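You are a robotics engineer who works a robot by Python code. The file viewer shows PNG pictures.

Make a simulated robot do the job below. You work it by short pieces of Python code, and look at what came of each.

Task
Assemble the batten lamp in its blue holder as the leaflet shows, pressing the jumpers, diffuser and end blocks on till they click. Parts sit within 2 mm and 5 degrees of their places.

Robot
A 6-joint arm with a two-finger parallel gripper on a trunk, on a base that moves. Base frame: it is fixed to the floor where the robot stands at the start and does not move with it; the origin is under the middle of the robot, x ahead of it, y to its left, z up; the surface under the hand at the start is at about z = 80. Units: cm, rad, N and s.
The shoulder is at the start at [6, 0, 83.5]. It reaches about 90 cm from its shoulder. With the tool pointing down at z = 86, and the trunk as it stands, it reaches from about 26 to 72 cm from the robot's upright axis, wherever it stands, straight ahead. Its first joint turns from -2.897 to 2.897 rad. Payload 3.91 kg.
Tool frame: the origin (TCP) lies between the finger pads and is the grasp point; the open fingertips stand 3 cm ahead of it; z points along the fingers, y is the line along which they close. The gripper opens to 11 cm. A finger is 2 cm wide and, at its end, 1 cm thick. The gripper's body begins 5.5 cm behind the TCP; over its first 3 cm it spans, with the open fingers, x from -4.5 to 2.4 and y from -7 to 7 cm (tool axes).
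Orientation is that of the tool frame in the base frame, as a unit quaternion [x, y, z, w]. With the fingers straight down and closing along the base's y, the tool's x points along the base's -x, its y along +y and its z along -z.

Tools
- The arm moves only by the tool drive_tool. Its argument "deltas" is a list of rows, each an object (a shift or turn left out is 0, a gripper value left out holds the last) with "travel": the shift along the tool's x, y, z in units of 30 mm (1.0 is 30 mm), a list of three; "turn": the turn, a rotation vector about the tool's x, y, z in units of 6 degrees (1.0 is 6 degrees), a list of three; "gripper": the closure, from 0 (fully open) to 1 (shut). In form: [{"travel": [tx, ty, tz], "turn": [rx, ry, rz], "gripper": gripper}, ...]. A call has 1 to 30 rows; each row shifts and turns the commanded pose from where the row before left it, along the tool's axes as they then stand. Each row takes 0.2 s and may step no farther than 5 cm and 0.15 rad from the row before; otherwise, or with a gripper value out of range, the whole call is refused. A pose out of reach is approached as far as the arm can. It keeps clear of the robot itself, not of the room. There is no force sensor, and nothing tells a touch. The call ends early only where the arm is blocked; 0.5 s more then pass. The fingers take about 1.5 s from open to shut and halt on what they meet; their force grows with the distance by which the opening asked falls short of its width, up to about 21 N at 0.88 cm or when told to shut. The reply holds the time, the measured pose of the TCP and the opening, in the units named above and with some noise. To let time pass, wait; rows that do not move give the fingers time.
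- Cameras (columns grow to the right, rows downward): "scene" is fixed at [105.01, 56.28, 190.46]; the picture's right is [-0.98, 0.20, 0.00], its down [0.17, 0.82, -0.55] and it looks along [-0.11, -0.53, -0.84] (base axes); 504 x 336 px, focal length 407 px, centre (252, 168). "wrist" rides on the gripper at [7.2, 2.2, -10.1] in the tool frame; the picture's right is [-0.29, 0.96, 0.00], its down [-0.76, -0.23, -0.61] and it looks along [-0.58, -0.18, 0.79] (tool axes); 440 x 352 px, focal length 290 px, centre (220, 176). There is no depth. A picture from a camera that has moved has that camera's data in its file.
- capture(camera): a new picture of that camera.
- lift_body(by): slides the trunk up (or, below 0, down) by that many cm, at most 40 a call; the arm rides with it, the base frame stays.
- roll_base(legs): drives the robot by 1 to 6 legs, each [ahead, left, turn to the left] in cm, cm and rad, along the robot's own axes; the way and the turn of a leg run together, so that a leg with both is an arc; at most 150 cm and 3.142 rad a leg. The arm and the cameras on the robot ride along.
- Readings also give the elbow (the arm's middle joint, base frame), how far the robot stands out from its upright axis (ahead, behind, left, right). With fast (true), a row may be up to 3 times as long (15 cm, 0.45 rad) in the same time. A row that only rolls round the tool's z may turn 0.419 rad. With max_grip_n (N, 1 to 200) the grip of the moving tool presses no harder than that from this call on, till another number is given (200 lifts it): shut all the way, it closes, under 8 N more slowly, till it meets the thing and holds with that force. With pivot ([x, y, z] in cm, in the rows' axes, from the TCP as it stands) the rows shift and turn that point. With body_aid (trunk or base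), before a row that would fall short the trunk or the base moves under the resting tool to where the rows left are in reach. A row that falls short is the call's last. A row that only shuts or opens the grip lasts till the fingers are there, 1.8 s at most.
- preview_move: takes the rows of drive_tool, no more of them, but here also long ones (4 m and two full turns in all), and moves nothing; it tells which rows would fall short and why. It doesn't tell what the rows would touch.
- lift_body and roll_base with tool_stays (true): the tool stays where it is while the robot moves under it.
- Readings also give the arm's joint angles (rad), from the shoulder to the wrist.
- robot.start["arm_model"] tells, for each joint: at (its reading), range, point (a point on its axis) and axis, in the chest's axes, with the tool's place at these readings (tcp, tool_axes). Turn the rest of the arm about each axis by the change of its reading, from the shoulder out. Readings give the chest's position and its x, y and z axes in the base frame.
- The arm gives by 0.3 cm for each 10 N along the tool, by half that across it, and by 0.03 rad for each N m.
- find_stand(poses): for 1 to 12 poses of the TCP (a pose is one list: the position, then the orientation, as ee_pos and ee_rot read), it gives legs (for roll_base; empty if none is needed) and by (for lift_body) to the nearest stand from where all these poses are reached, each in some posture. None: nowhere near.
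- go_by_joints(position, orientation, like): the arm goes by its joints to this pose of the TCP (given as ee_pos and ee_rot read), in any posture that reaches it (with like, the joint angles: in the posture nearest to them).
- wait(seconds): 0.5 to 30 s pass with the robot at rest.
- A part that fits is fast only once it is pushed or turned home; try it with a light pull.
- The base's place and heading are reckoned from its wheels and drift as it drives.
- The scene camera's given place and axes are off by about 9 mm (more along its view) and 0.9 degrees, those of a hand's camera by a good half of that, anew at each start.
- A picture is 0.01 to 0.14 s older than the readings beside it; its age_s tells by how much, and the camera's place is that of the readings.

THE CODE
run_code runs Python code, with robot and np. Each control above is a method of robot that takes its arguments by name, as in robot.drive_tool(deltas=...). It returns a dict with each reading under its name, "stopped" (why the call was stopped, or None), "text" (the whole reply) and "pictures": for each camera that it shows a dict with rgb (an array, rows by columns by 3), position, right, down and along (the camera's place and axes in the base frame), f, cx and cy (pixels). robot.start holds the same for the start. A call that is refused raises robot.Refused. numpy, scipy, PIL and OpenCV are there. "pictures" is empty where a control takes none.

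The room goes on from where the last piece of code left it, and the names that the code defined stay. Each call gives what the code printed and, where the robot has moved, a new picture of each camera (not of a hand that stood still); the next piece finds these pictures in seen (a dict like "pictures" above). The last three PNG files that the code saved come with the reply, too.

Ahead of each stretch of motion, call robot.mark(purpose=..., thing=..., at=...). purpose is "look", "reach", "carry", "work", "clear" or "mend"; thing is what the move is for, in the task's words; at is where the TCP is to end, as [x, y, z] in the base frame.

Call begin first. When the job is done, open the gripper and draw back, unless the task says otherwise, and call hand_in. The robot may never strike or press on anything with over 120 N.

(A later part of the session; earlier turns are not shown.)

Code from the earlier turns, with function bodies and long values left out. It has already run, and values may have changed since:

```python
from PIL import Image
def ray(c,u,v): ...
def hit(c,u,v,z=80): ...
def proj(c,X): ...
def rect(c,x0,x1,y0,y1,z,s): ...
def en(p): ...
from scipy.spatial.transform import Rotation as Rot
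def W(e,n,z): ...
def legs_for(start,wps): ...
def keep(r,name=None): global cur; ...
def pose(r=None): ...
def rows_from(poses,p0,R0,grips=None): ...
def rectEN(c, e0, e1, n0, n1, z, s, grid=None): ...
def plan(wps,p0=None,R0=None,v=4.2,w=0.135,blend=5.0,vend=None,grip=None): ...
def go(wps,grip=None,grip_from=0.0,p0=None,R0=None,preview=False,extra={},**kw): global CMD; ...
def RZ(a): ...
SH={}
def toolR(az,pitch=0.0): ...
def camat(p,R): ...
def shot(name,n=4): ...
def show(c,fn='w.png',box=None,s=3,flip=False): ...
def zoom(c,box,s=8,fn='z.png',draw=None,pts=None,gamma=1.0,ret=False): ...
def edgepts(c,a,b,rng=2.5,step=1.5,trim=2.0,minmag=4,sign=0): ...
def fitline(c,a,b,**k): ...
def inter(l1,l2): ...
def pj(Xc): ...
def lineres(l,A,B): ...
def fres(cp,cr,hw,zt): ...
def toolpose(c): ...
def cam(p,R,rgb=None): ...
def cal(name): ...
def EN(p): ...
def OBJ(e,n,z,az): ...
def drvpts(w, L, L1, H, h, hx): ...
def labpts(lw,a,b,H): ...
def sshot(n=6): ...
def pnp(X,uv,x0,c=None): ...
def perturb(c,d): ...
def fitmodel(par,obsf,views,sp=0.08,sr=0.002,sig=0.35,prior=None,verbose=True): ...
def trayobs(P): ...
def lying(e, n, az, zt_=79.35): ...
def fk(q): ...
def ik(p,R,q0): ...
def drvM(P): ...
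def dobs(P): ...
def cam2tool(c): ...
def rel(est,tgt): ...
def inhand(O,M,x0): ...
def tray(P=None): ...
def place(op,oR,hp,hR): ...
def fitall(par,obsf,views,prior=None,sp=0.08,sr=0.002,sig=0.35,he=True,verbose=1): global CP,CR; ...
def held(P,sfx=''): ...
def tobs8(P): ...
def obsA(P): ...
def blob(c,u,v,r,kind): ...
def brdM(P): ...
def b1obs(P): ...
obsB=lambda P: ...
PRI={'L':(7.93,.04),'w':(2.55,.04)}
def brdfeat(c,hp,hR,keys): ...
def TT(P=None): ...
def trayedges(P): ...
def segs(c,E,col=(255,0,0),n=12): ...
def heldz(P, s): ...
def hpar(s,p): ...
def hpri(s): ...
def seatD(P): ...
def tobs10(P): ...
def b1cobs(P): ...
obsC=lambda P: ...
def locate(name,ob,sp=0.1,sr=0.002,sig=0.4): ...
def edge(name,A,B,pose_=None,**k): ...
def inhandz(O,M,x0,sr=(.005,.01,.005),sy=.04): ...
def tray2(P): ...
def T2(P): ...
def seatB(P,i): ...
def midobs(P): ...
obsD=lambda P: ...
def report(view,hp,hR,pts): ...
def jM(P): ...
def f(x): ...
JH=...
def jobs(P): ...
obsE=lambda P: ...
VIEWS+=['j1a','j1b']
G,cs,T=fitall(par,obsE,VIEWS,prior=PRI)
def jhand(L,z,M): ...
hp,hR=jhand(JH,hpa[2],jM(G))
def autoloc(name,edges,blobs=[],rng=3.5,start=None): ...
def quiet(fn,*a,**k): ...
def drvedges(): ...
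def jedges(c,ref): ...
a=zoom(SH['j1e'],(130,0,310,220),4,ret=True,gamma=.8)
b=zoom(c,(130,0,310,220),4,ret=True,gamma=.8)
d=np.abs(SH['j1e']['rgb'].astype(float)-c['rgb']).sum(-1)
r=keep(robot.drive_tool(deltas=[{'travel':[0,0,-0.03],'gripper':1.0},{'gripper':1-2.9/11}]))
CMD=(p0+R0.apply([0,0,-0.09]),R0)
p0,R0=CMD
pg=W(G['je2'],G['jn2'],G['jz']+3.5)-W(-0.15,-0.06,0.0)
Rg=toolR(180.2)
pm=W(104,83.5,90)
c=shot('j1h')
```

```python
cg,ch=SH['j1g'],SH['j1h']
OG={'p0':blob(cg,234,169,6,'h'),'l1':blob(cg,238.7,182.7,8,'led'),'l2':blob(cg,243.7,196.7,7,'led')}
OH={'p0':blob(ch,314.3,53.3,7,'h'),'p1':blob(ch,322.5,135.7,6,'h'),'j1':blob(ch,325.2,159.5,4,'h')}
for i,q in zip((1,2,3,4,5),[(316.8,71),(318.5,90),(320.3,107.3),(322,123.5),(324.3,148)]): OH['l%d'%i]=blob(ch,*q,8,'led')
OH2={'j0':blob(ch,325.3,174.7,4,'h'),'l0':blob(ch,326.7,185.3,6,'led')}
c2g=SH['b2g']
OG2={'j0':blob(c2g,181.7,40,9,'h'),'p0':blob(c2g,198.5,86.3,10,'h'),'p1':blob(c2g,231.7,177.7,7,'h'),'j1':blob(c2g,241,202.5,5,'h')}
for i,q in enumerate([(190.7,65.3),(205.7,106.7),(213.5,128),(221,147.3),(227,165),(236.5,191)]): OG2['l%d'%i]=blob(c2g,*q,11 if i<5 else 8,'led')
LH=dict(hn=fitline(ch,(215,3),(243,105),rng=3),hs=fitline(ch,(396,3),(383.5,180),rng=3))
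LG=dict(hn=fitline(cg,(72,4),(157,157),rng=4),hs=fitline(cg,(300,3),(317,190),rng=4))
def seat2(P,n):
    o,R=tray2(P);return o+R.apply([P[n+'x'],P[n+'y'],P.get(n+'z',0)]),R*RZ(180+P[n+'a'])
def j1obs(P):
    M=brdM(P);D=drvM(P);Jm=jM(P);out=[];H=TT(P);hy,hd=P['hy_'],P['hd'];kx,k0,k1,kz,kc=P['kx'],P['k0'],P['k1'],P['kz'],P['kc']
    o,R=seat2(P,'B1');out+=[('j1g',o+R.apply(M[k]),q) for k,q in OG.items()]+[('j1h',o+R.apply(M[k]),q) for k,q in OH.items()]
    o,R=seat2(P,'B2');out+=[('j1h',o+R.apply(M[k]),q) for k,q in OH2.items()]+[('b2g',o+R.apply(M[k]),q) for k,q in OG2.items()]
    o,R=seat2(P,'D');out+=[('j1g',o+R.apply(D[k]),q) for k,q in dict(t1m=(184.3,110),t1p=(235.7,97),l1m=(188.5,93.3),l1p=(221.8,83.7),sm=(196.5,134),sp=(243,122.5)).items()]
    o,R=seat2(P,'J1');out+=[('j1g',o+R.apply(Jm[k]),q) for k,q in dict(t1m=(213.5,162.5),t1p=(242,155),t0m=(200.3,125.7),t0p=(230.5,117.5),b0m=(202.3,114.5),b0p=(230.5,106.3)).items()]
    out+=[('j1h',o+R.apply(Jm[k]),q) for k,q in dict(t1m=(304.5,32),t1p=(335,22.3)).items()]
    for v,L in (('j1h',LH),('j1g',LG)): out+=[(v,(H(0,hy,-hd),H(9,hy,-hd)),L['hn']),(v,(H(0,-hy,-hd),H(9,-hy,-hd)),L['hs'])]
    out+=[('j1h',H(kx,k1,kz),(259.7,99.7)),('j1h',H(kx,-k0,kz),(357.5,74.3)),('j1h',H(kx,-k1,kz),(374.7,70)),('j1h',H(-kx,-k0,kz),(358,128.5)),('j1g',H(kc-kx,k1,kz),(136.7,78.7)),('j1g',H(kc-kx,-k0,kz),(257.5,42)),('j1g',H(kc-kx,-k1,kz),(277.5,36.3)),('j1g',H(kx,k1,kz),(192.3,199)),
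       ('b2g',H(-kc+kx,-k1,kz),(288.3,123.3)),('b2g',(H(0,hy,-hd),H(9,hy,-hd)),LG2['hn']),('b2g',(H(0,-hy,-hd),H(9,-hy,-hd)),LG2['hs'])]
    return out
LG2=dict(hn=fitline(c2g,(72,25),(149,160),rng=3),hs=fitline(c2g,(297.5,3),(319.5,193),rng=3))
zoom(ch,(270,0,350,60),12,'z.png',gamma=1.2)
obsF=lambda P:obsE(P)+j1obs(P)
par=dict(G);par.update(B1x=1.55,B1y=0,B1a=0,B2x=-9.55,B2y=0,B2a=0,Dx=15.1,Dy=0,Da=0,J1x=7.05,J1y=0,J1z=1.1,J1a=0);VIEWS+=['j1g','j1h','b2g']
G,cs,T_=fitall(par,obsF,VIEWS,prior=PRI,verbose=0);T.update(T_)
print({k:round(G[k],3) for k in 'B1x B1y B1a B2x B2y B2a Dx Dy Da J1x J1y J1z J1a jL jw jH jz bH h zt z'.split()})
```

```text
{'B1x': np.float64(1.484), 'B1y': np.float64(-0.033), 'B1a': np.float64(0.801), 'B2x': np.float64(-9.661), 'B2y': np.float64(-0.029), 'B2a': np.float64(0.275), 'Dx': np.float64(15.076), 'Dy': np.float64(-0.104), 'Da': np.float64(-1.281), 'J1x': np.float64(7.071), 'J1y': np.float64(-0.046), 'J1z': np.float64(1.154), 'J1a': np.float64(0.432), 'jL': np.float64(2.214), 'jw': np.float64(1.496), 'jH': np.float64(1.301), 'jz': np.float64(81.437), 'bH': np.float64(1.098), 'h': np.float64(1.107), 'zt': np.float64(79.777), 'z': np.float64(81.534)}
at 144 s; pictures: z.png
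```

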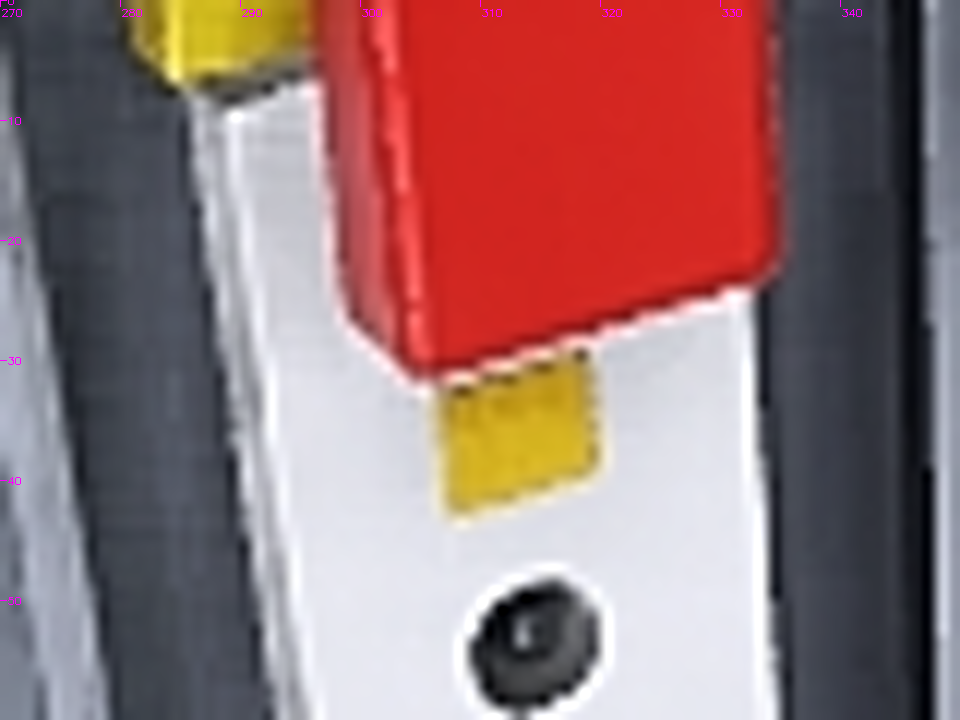

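```python
pg=W(G['je2'],G['jn2'],G['jz']+3.5)-W(-0.15,-0.06,0.05)
robot.mark(purpose='reach',thing='jumper 2',at=[float(v) for v in pg])
go([(pg+np.array([0,0,4.0]),Rg),(pg,Rg,1.5)],blend=2.5)
c=shot('j2a');zoom(c,(140,20,300,200),6,'z.png',gamma=.8)
```

```text
t 145.8 rows 9 at [86.21 90.33 85.01] err [-0.23  0.08  0.12] [-0.02 -0.36  0.18] gap 2.9 q [0.48, 0.239, 0.0, 2.129, 0.0, 0.778, 1.079]
cam in tool [  7.28   2.22 -10.09] [-0.5834 -0.1776  0.7926]
at 146 s; pictures: scene, wrist, z.png
```

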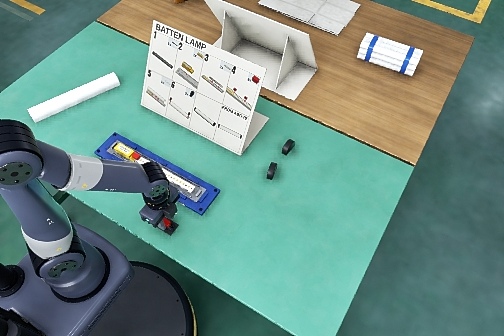

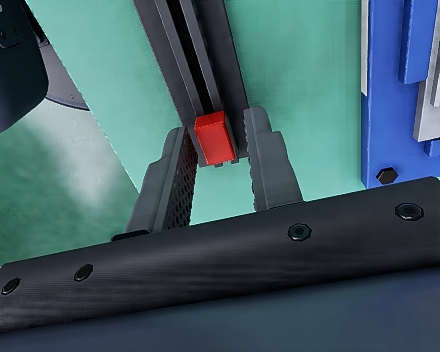

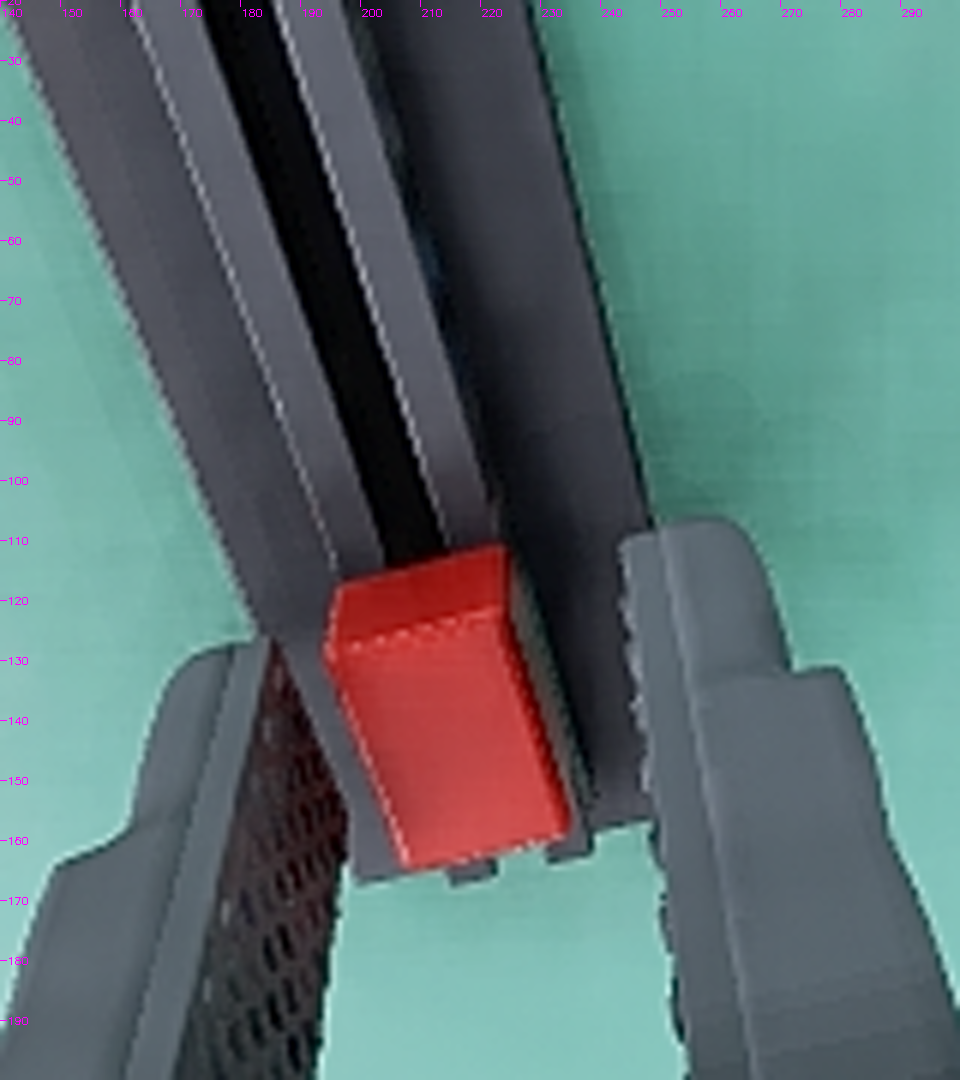

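```python
r=keep(robot.drive_tool(deltas=[{'gripper':1.0}]));print(r['finger_gap'])
o,Rt=tray2(G);xj,yj=-4.09,-0.055
hp=np.array([-0.2,-0.035,3.65]);hR=Rot.from_quat([0,1,0,0])
tg=place(o+Rt.apply([xj,yj,1.15+1.3]),Rt*RZ(180.5),hp,hR);pt=tg[0]-W(-0.12,-0.06,0.1);Rj=RZ(-0.15)*tg[1]
p0,R0=CMD
robot.mark(purpose='carry',thing='jumper 2',at=[float(v) for v in tg[0]-np.array([0,0,1.3])])
go([(p0+np.array([0,0,4.6]),R0,1.8),(pt+np.array([0,0,2.0]),Rj,3.5),(pt,Rj,1.0)],blend=2.0,grip=1.0)
c=shot('j2b');JH2=jedges(c,{k:np.array(v)+[0.5,2] for k,v in JH.items()});print(JH2)
hp,hR=jhand(JH2,3.65,jM(G))
def b1feat(keys):
    M=brdM(G);o,R=seat2(G,'B1');return [(o+R.apply(M[k]),11 if k[0]=='l' else 9,'led' if k[0]=='l' else 'h') for k in keys]
def hedges(x0,x1,x2):
    H=TT(G);hy,hd=G['hy_'],G['hd'];return [(H(x0,hy,-hd),H(x1,hy,-hd)),(H(x0,-hy,-hd),H(x2,-hy,-hd))]
autoloc('j2b',hedges(1,-5,-10),b1feat(['l2','l3','l4','l5','p1']));report('j2b',hp,hR,{'centre':(0,0,0)})
zoom(c,(130,0,310,220),5,'z.png',gamma=.8,pts=[proj(cam(*T['j2b']),x[0]) for x in b1feat(['l2','l3','l4','l5','p1','j1'])])
```

```text
1.52
t 149.3 rows 11 at [96.98 77.53 87.43] err [-0.01  0.01 -0.1 ] [-0.11  0.04  0.15] gap 1.52 q [0.049, 0.398, 0.0, 1.803, 0.002, 0.941, 1.508]
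cam in tool [  7.1    2.34 -10.13] [-0.5806 -0.1785  0.7944]
{'nb': (array([201.61050244, 117.69395917]), array([226.68815737, 110.67497821])), 'ft': (array([214.64350156, 165.08630685]), array([230.68606436, 161.26248704]))}
held x [-0.23622714] [ 0.12 -0.11  0.   -0.01]
shift [ 0.07 -0.08  0.08] [ 0.03 -0.04 -0.02] res [-0.4 -0.1 -0.2  0.1  0.4 -0.6  0.1  0.2  0.1  0.  -0.1 -0.1  0.1  0.2]
centre [-3.991 -0.12   2.341]
tilt [ 0.04 -0.08  0.47]
at 149 s; pictures: scene, wrist, z.png
```

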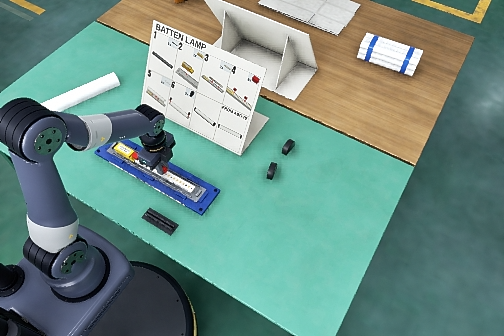

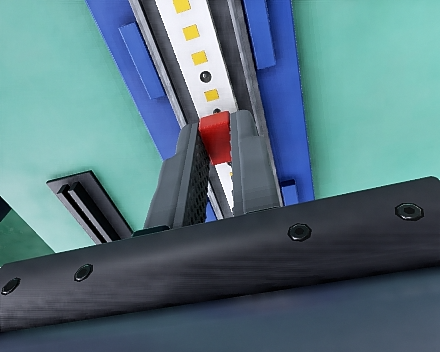

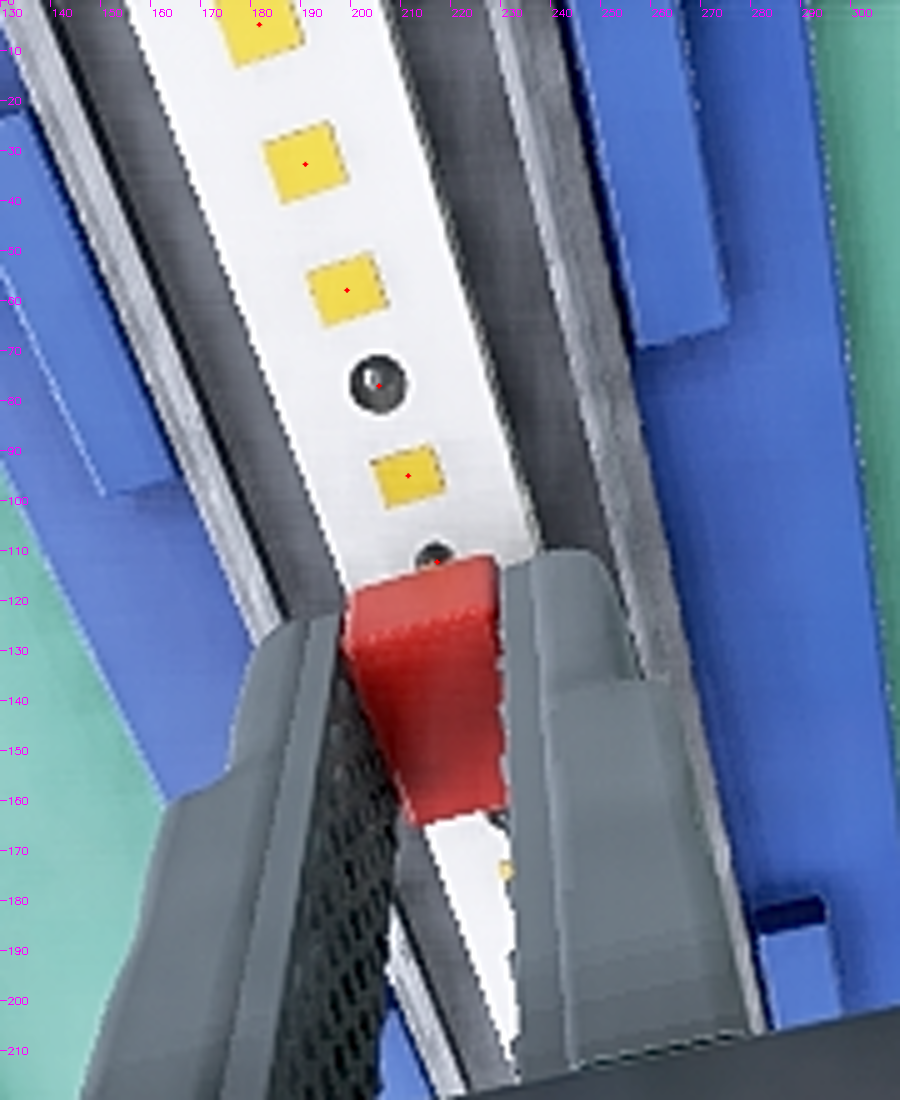

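```python
p0,R0=CMD;p1=p0+Rt.apply([-0.12,0.06,0])
robot.mark(purpose='work',thing='jumper 2',at=[float(v) for v in T['j2b'][0]+Rt.apply([-0.1,0.06,-1.2])])
go([(p1-np.array([0,0,0.12]),R0,0.15),(p1-np.array([0,0,1.45]),R0,0.3)],blend=0.03,grip=1.0)
c=shot('j2c');autoloc('j2c',hedges(1,-4,-9),b1feat(['l3','l4','l5','p1']));report('j2c',hp,hR,{'centre':(0,0,0)});print(jedges(c,JH2))
zoom(c,(130,0,310,220),5,'z.png',gamma=.8,pts=[proj(cam(*T['j2c']),x[0]) for x in b1feat(['l2','l3','l4','l5','p1','j1'])])
```

```text
t 150.9 rows 8 at [96.84 77.5  86.29] err [-0.08 -0.04  0.21] [-0.3  -0.13  0.15] gap 1.52 q [0.052, 0.417, 0.0, 1.82, 0.005, 0.901, 1.503]
cam in tool [  7.14   2.25 -10.13] [-0.5837 -0.1734  0.7931]
shift [ 0.09 -0.01  0.05] [ 0.11 -0.13 -0.  ] res [-1.2 -0.9 -0.6 -0.2  0.1 -0.1  0.3 -0.2  0.7 -0.3  0.7  0.1]
centre [-4.094 -0.065  1.18 ]
tilt [-0.02 -0.24  0.52]
{'nb': (array([201.58407791, 117.5985689 ]), array([226.6783952 , 110.63974134])), 'ft': (array([214.64147462, 165.07752567]), array([230.7123505 , 161.37637268]))}
at 151 s; pictures: scene, wrist, z.png
```

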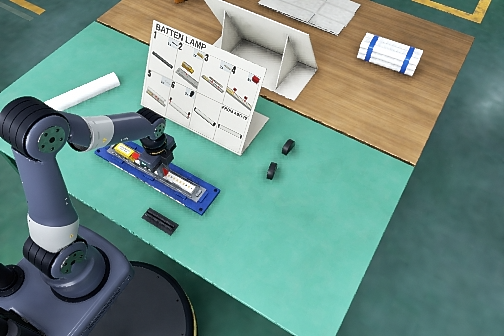

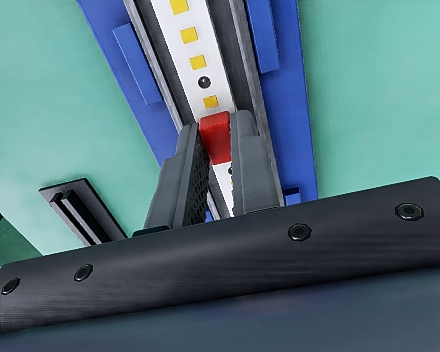

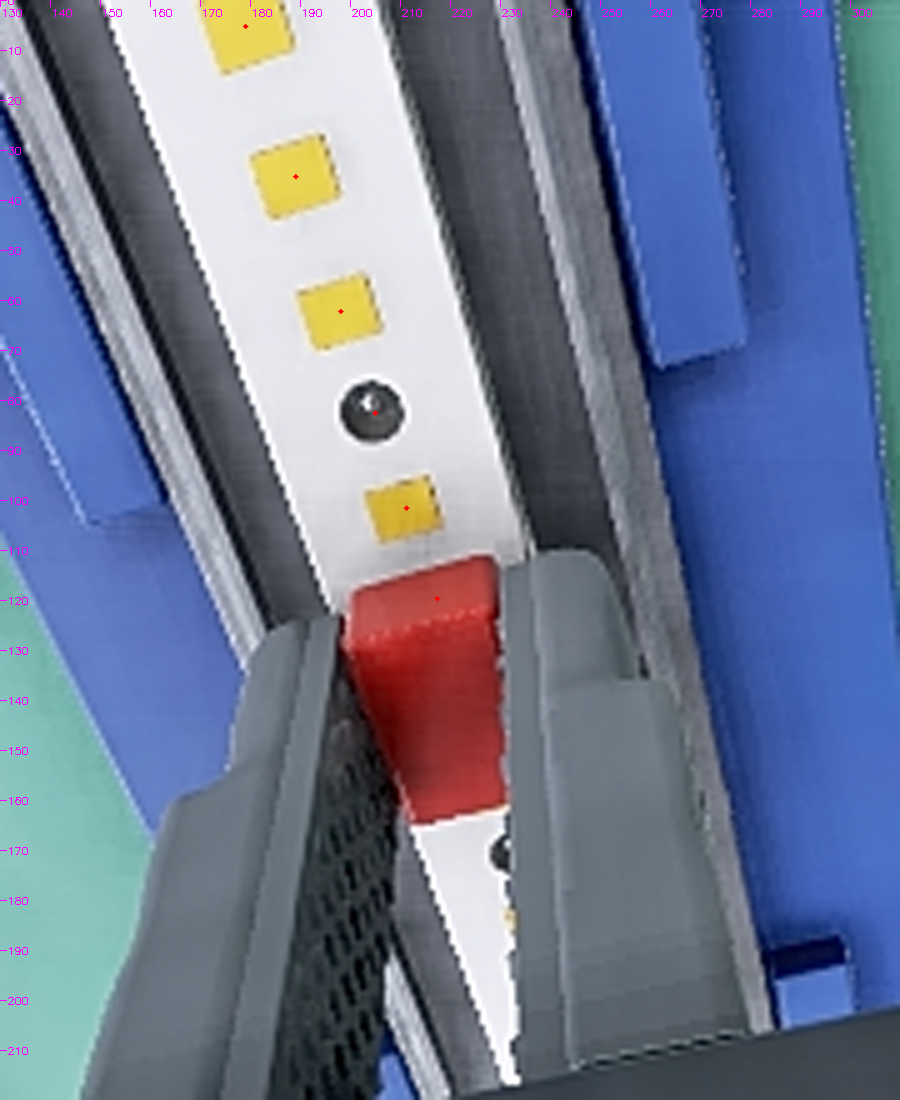

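```python
p0,R0=CMD
robot.mark(purpose='work',thing='jumper 2',at=[float(v) for v in T['j2c'][0]])
go([(p0-np.array([0,0,0.7]),R0,0.3)],grip=1.0)
c1=shot('j2d')
go([(p0+np.array([0,0,0.55]),R0,0.5)],grip=1.0)
c2=shot('j2e')
a=zoom(c1,(130,0,310,220),4,ret=True,gamma=.8);b=zoom(c2,(130,0,310,220),4,ret=True,gamma=.8);Image.fromarray(np.hstack([a,b])).save('z.png')
d=np.abs(c1['rgb'].astype(float)-c2['rgb']).sum(-1);Image.fromarray(np.clip(d*2,0,255).astype(np.uint8)).resize((1320,1056)).save('z2.png')
for c in (c1,c2): print([blob(c,*q,11,'led').round(2) for q in [(189,35),(198,62),(211,101.5)]],fitline(c,(213,172),(228,208))[0].round(2))
```

```text
t 151.8 rows 4 at [96.87 77.49 86.25] err [-0.06 -0.07  0.87] [-0.26 -0.02  0.15] gap 1.51 q [0.052, 0.421, 0.0, 1.819, 0.003, 0.899, 1.504]
cam in tool [  7.13   2.25 -10.15] [-0.5827 -0.1736  0.7938]
t 152.9 rows 4 at [96.85 77.5  86.78] err [-0.08 -0.05  0.15] [ 0.06 -0.15  0.15] gap 1.51 q [0.054, 0.41, 0.0, 1.813, 0.003, 0.918, 1.503]
cam in tool [  7.05   2.26 -10.15] [-0.5815 -0.1762  0.7942]
[array([189.14,  37.09]), array([197.82,  64.13]), array([210.62, 103.43])] [213.86 171.68]
[array([189.49,  32.51]), array([198.06,  59.34]), array([210.73,  98.48])] [215.42 171.1 ]
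at 153 s; pictures: scene, wrist, z.png, z2.png
```

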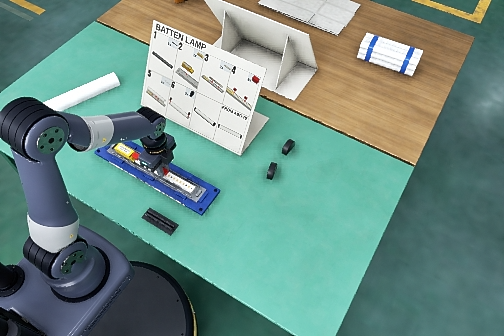

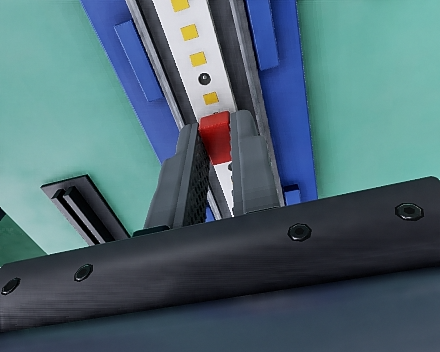

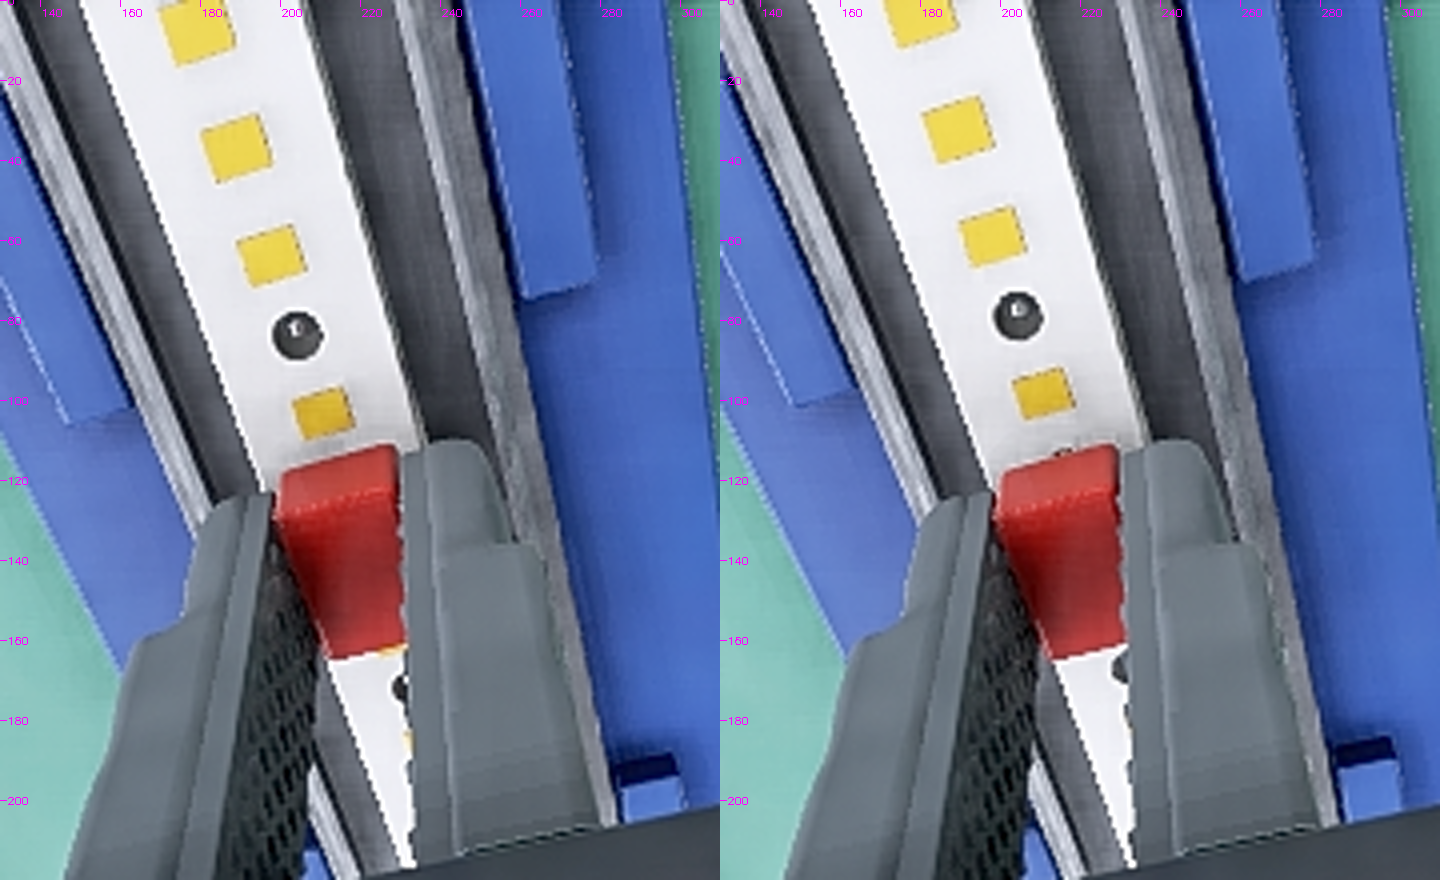

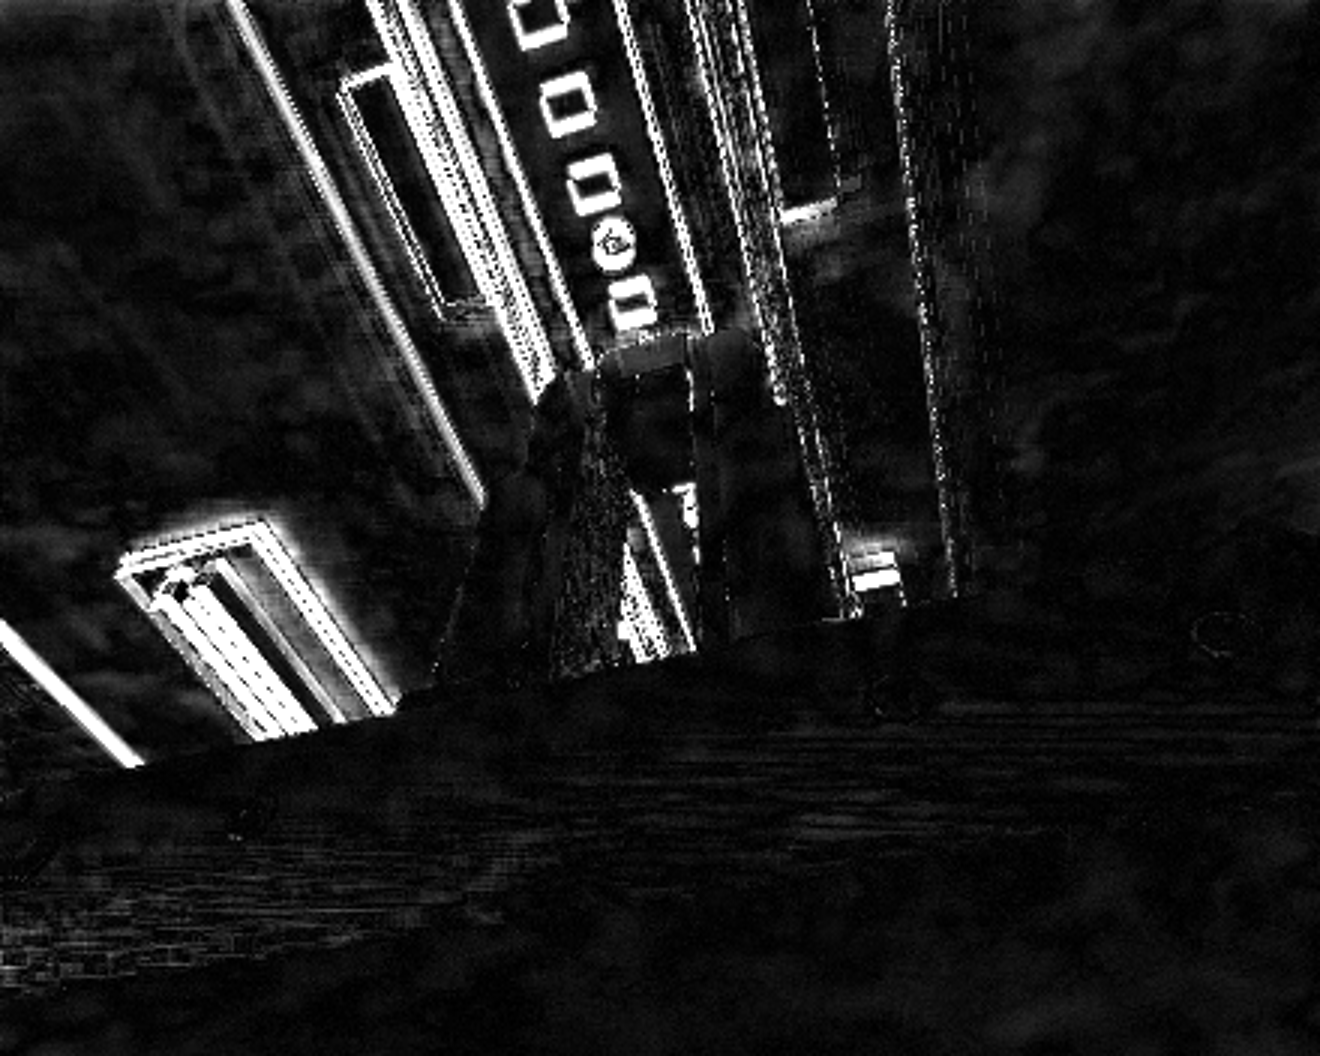

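```python
def b1edges(x0,x1):
    o,R=seat2(G,'B1');w=G['bw']/2;return [(o+R.apply([x0,-w,G['bH']]),o+R.apply([x1,-w,G['bH']]))]
for v in ('j2b','j2c','j2d','j2e'):
    autoloc(v,hedges(1,-4,-9)+b1edges(0.5,4),b1feat(['l3','l4','l5','p1']));report(v,hp,hR,{'centre':(0,0,0)});print({k:np.mean(x,0).round(2) for k,x in jedges(SH[v],JH2).items()})
for v in ('j1c','j1d','j1e','j1f','j2b','j2c','j2d','j2e'):
    c=SH[v];print(v,EN(toolpose(c)[0]).round(2),EN(c['cmd'][0]).round(2),[np.mean(fitline(c,*l,rng=5),0).round(2) for l in ([(86,20),(150,145)],[(299,20),(314,170)])])
Image.fromarray(np.hstack([zoom(SH[v],(180,85,250,185),7,ret=True,gamma=.9) for v in ('j2c','j2d','j2e')])).save('z.png')
```

```text
shift [ 0.06 -0.07  0.07] [ 0.02 -0.04  0.01] res [-0.5 -0.1 -0.1  0.1  0.1  0.1  0.1  0.1  0.1 -0.1 -0.1 -0.2  0.1  0.1]
centre [-4.    -0.117  2.326]
tilt [ 0.03 -0.09  0.5 ]
{'nb': array([214.15, 114.18]), 'ft': array([222.66, 163.17])}
shift [ 0.09 -0.01  0.04] [ 0.11 -0.14  0.02] res [-1.4 -1.  -0.6 -0.2 -0.1  0.6  0.  -0.1  0.2 -0.2  0.6 -0.2  0.6  0.1]
centre [-4.098 -0.068  1.164]
tilt [-0.01 -0.25  0.54]
{'nb': array([214.13, 114.12]), 'ft': array([222.68, 163.23])}
shift [ 0.12 -0.02  0.03] [ 0.11 -0.14  0.02] res [-1.4 -1.  -0.5 -0.2 -0.1  0.6 -0.1 -0.1  0.3 -0.2  0.6 -0.3  0.7  0.1]
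centre [-4.04  -0.082  1.122]
tilt [-0.05 -0.18  0.53]
{'nb': array([214.13, 114.12]), 'ft': array([222.67, 163.2 ])}
shift [ 0.08 -0.03 -0.11] [ 0.11 -0.13  0.01] res [-1.  -0.7 -0.8 -0.3  0.   0.8 -0.   0.   0.3 -0.2  0.6 -0.4  0.6  0.1]
centre [-4.148 -0.062  1.515]
tilt [ 0.31 -0.08  0.47]
{'nb': array([214.14, 114.16]), 'ft': array([222.67, 163.2 ])}
j1c [107.81  77.5   87.36] [107.9   77.62  87.15] [array([120.9 ,  80.81]), array([305.1 ,  95.17])]
j1d [107.88  77.42  86.32] [107.89  77.57  85.85] [array([117.46,  82.77]), array([305.61,  95.11])]
j1e [107.86  77.43  86.31] [107.89  77.57  85.25] [array([117.3 ,  82.85]), array([305.4 ,  95.13])]
j1f [107.88  77.39  86.62] [107.89  77.57  86.65] [array([118.8,  82.1]), array([304.96,  95.19])]
j2b [96.94 77.47 87.44] [96.99 77.52 87.53] [array([123.54,  79.69]), array([301.21,  95.57])]
j2c [96.8  77.46 86.31] [96.87 77.58 86.08] [array([118.37,  82.32]), array([305.71,  95.09])]
j2d [96.83 77.46 86.28] [96.87 77.58 85.38] [array([117.8,  82.6]), array([305.56,  95.1 ])]
j2e [96.77 77.47 86.8 ] [96.87 77.58 86.63] [array([120.75,  81.15]), array([305.16,  95.15])]
at 153 s; pictures: z.png
```

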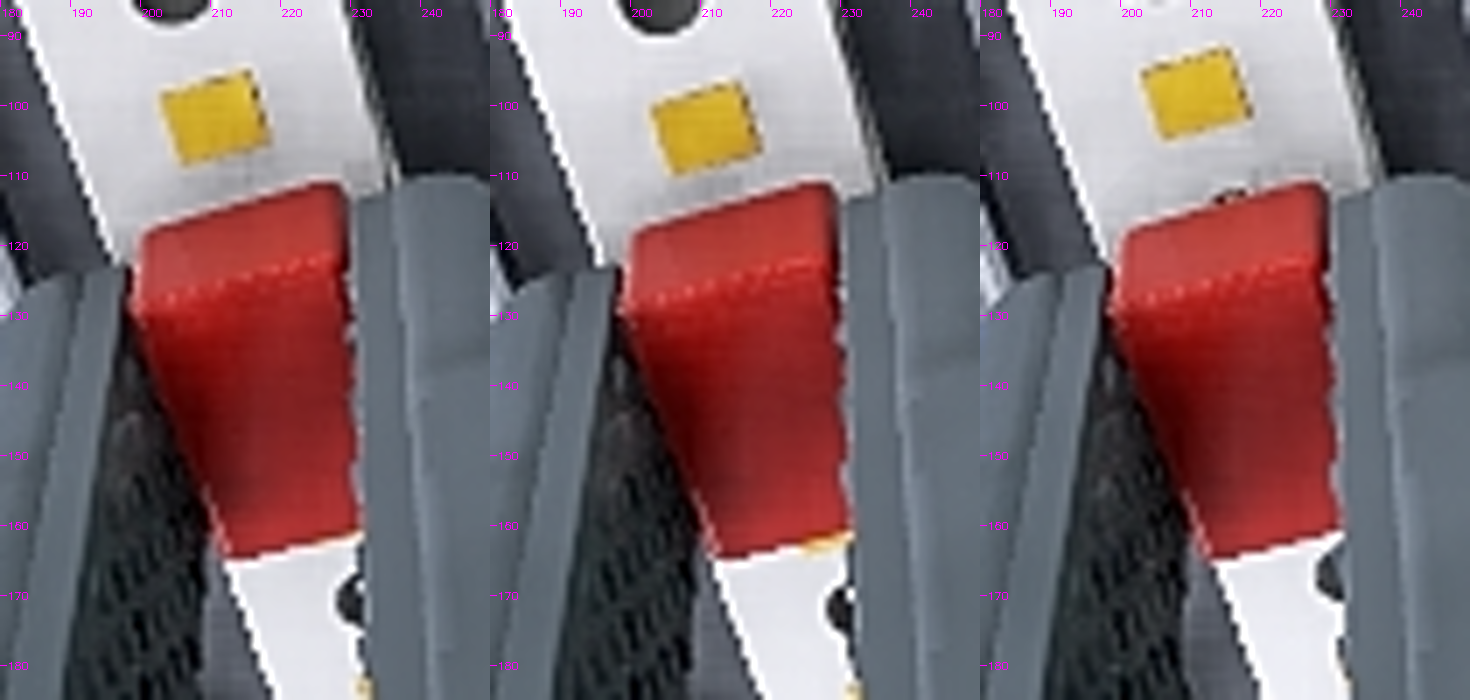

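```python
p0,R0=CMD
robot.mark(purpose='work',thing='jumper 2',at=[float(v) for v in p0+np.array([0,0,1.1])])
go([(p0+np.array([0,0,1.05]),R0,0.5)],grip=1.0)
c=shot('j2f');autoloc('j2f',b1edges(0,4),b1feat(['l2','l3','l4','l5','p1']));report('j2f',hp,hR,{'centre':(0,0,0)})
autoloc('j2f',hedges(1,-5,-10));report('j2f',hp,hR,{'centre':(0,0,0)})
zoom(c,(130,0,310,220),5,'z.png',gamma=.8)
```

```text
t 154.0 rows 4 at [96.83 77.56 87.66] err [-0.05  0.01 -0.02] [0.   0.   0.15] gap 1.51 q [0.056, 0.391, 0.0, 1.803, 0.002, 0.948, 1.501]
cam in tool [  7.01   2.25 -10.16] [-0.5811 -0.1759  0.7947]
shift [ 0.09 -0.11  0.12] [-0.03 -0.01  0.07] res [-0.2  0.5 -0.5 -3.2 -0.1  0.6  0.   0.2  0.3 -0.3  0.2  0.3]
centre [-4.167 -0.094  2.624]
tilt [ 0.02 -0.05  0.59]
shift [-0.   -0.02  0.06] [-0.01 -0.    0.03] res [-0.2  0.1  0.   0.1]
centre [-4.261e+00 -4.000e-03  2.565e+00]
tilt [ 0.03 -0.03  0.55]
at 154 s; pictures: scene, wrist, z.png
```

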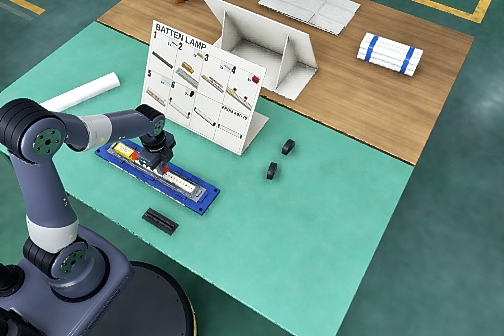

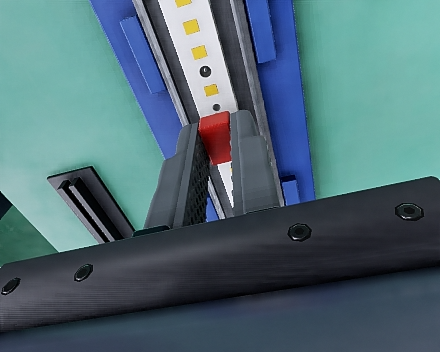

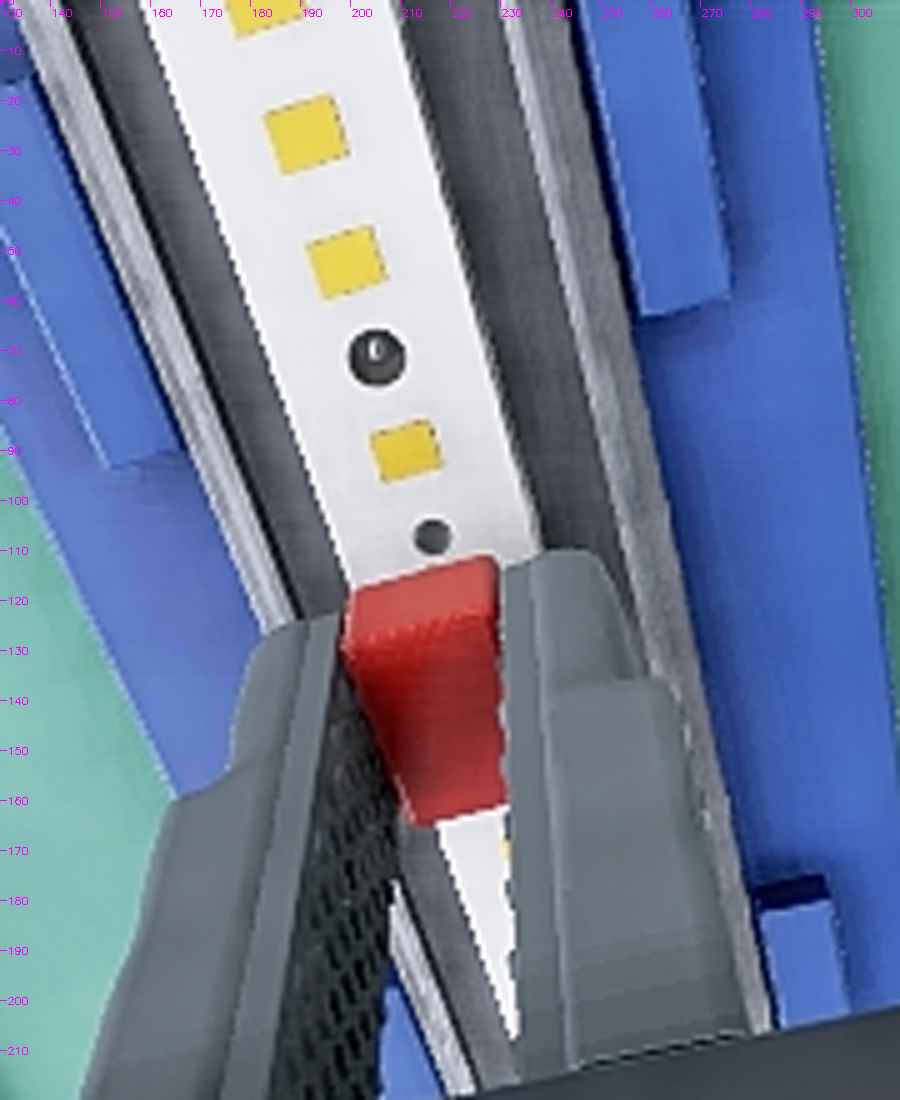

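```python
p0,R0=CMD;p1=p0+Rt.apply([0.08,0.02,0])
robot.mark(purpose='work',thing='jumper 2',at=[float(v) for v in T['j2d'][0]])
go([(p1-np.array([0,0,0.3]),R0,0.3),(p1-np.array([0,0,2.55]),R0,0.33)],blend=0.05,grip=1.0)
c=shot('j2g');autoloc('j2g',b1edges(0.5,4),b1feat(['l3','l4','l5','p1']));report('j2g',hp,hR,{'centre':(0,0,0)});print({k:np.mean(x,0).round(2) for k,x in jedges(c,JH2).items()})
for v in ('j2d','j2g'):
    c=SH[v];print([blob(c,*q,11,'led').round(2) for q in [(189,35),(198,62),(211,101.5)]],fitline(c,(213,172),(228,208))[0].round(2),[np.mean(fitline(c,*l,rng=5),0).round(2) for l in ([(86,20),(150,145)],[(299,20),(314,170)])])
Image.fromarray(np.hstack([zoom(SH[v],(180,85,250,185),7,ret=True,gamma=.9) for v in ('j2d','j2g')])).save('z.png')
```

```text
t 156.3 rows 10 at [96.96 77.52 86.24] err [-0.05 -0.07  1.11] [-0.36  0.02  0.15] gap 1.53 q [0.052, 0.424, 0.0, 1.819, 0.007, 0.899, 1.503]
cam in tool [  7.15   2.29 -10.07] [-0.582  -0.1774  0.7936]
shift [ 0.01 -0.07  0.02] [-0.01 -0.01  0.07] res [-0.5  0.4 -0.4  0.  -0.1 -0.1  0.4 -0.2  0.3  0.2]
centre [-4.04  -0.116  1.065]
tilt [-0.22 -0.23  0.57]
{'nb': array([214.25, 114.53]), 'ft': array([222.8 , 163.76])}
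[array([189.14,  37.09]), array([197.82,  64.13]), array([210.62, 103.43])] [213.86 171.68] [array([117.8,  82.6]), array([305.56,  95.1 ])]
[array([188.67,  37.46]), array([197.49,  64.53]), array([210.19, 103.97])] [213.43 171.84] [array([117.37,  82.81]), array([305.8 ,  95.08])]
at 156 s; pictures: scene, wrist, z.png
```

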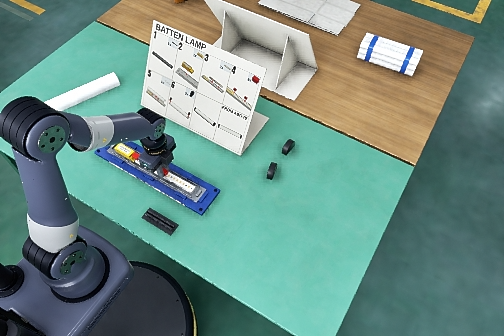

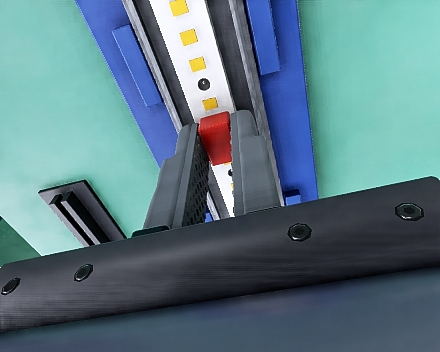

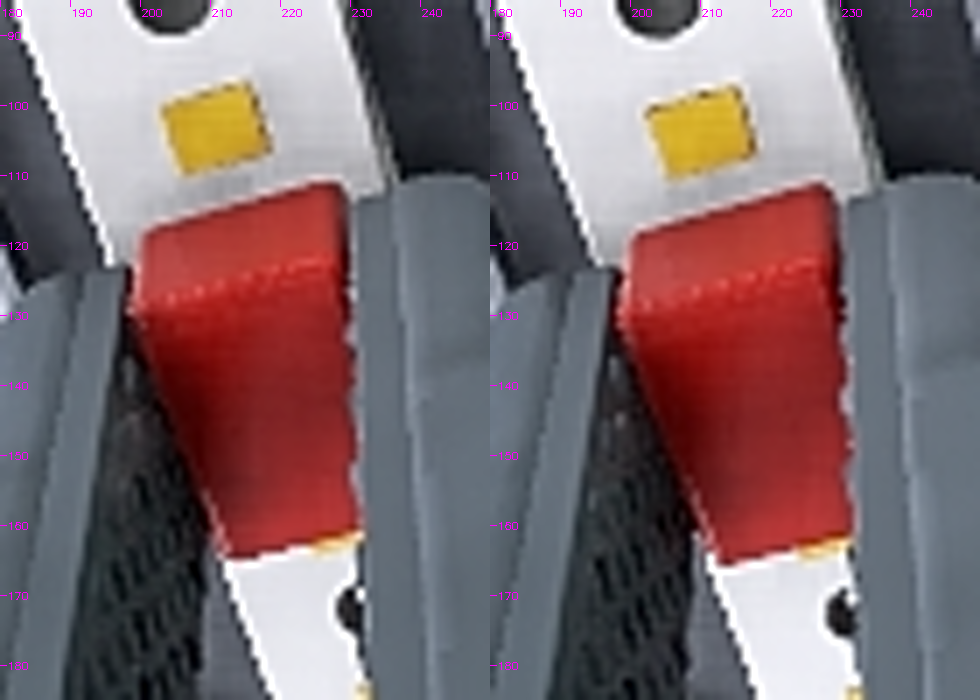

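```python
p0,R0=CMD
robot.mark(purpose='work',thing='jumper 2',at=[float(v) for v in T['j2g'][0]+np.array([0,0,0.2])])
go([(p0+np.array([0,0,1.27]),R0,0.35)],grip=1.0)
c2=shot('j2h');c1=SH['j2g']
def jm(c): print([blob(c,*q,11,'led').round(2) for q in [(189,35),(198,62),(211,101.5)]],fitline(c,(213,172),(228,208))[0].round(2),'holder',[np.mean(fitline(c,*l,rng=5),0).round(2) for l in ([(86,20),(150,145)],[(299,20),(314,170)],[(284,194),(297,192)])],{k:np.mean(x,0).round(2) for k,x in jedges(c,JH2).items()})
jm(c1);jm(c2)
d=np.abs(c1['rgb'].astype(float)-c2['rgb']).sum(-1);Image.fromarray(np.clip(d*2,0,255).astype(np.uint8)).resize((1320,1056)).save('z2.png')
```

```text
t 157.8 rows 6 at [96.86 77.51 86.44] err [-0.13 -0.01  0.04] [-0.04 -0.11  0.29] gap 1.52 q [0.051, 0.415, 0.0, 1.819, 0.002, 0.908, 1.506]
cam in tool [  7.23   2.12 -10.16] [-0.5813 -0.177   0.7941]
[array([188.67,  37.46]), array([197.49,  64.53]), array([210.19, 103.97])] [213.43 171.84] holder [array([117.37,  82.81]), array([305.8 ,  95.08]), array([291.12, 196.5 ])] {'nb': array([214.25, 114.53]), 'ft': array([222.8 , 163.76])}
[array([189.69,  35.9 ]), array([198.33,  62.81]), array([210.9, 102.1])] [214.62 171.4 ] holder [array([119.17,  81.92]), array([306.11,  95.04]), array([290.83, 194.49])] {'nb': array([214.29, 114.68]), 'ft': array([222.85, 163.94])}
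at 158 s; pictures: scene, wrist, z2.png
```

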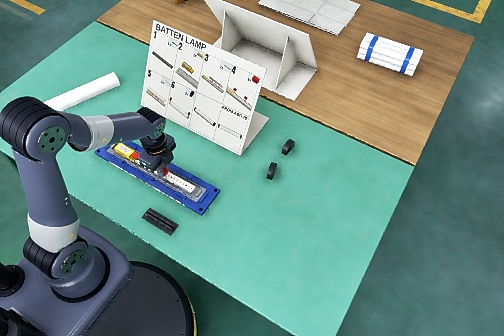

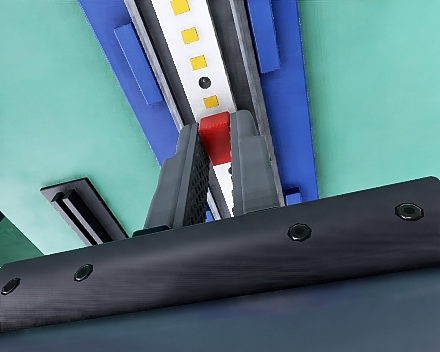

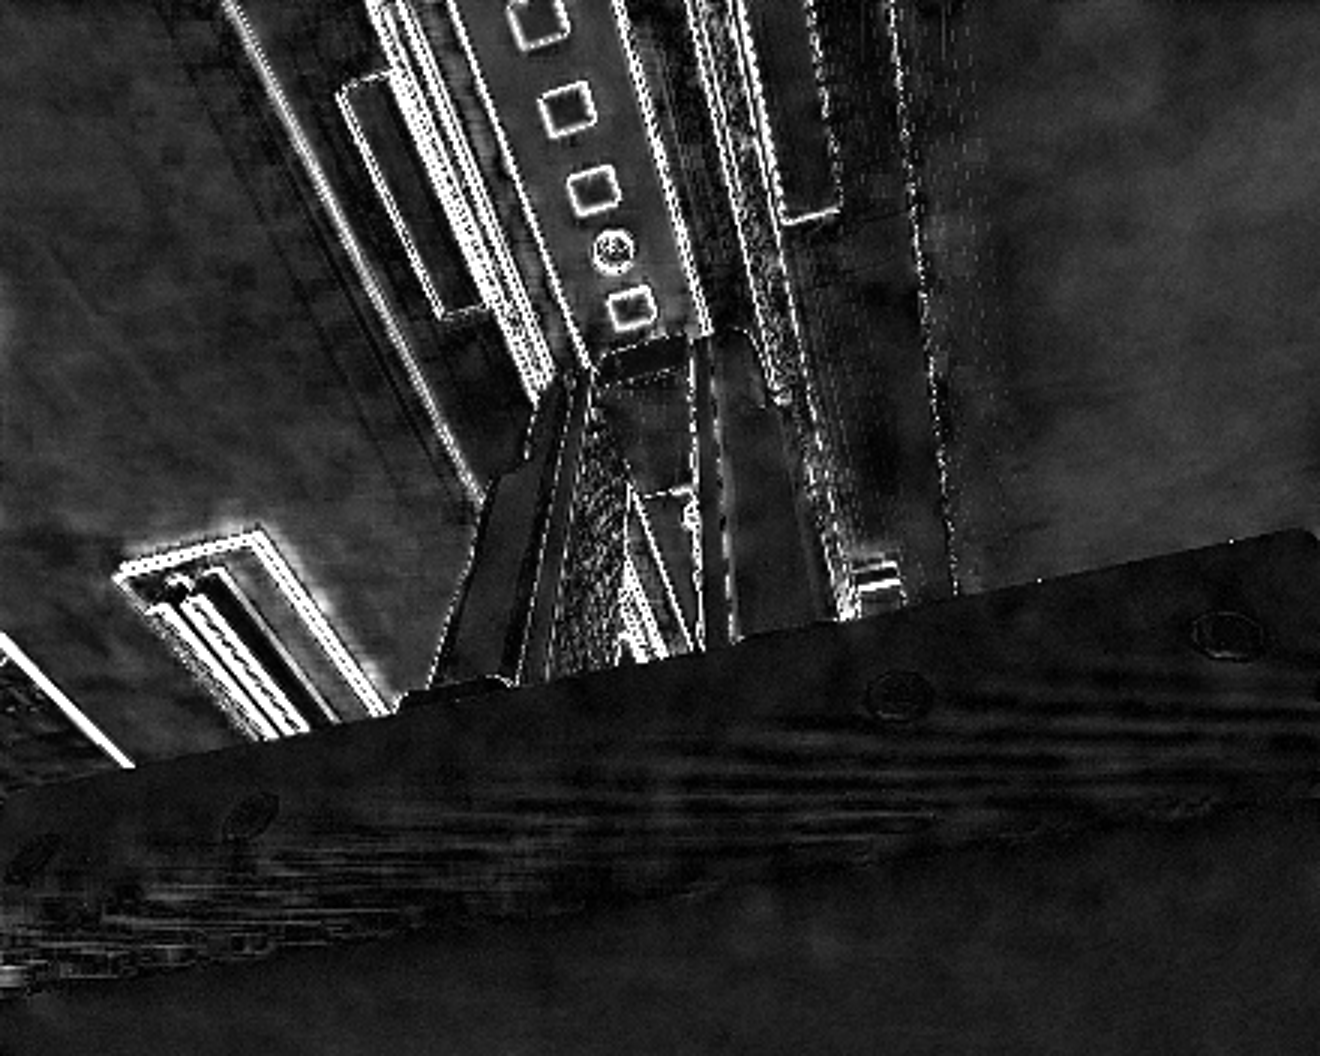

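```python
p0,R0=CMD
robot.mark(purpose='work',thing='jumper 2',at=[float(v) for v in T['j2g'][0]])
go([(p0+np.array([0,0,1.3]),R0,0.5)],grip=1.0)
p1=p0+Rt.apply([0.0,0.03,0])
go([(p1+np.array([0,0,0.9]),R0,0.35),(p1-np.array([0,0,1.15]),R0,0.3)],blend=0.05,grip=1.0)
c1=shot('j2i');jm(c1)
go([(p1-np.array([0,0,0.3]),R0,0.35)],grip=1.0)
c2=shot('j2j');jm(c2)
```

```text
t 158.9 rows 5 at [96.92 77.71 87.78] err [0.05 0.1  0.08] [-0.04 -0.11  0.29] gap 1.52 q [0.051, 0.389, 0.0, 1.805, 0.002, 0.948, 1.506]
t 161.1 rows 10 at [96.91 77.53 86.3 ] err [-0.1  -0.05  1.05] [-0.32  0.13  0.15] gap 1.52 q [0.052, 0.421, 0.0, 1.82, 0.005, 0.894, 1.503]
cam in tool [ 7.18  2.14 -9.96] [-0.5819 -0.1755  0.7942]
[array([188.76,  37.46]), array([197.4 ,  64.61]), array([209.9 , 104.15])] [213.08 171.97] holder [array([117.35,  82.83]), array([305.9 ,  95.07]), array([291.25, 196.69])] {'nb': array([214.28, 114.66]), 'ft': array([222.86, 163.96])}
t 162.7 rows 4 at [96.9  77.52 86.3 ] err [-0.11 -0.05  0.2 ] [-0.26 -0.02  0.29] gap 1.52 q [0.052, 0.417, 0.0, 1.822, 0.005, 0.897, 1.503]
cam in tool [ 7.19  2.16 -9.95] [-0.5823 -0.1767  0.7935]
[array([188.77,  37.46]), array([197.39,  64.62]), array([209.83, 104.19])] [213.1  171.96] holder [array([117.43,  82.78]), array([306.12,  95.04]), array([291.29, 196.7 ])] {'nb': array([214.28, 114.68]), 'ft': array([222.86, 163.96])}
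at 163 s; pictures: scene, wrist
```

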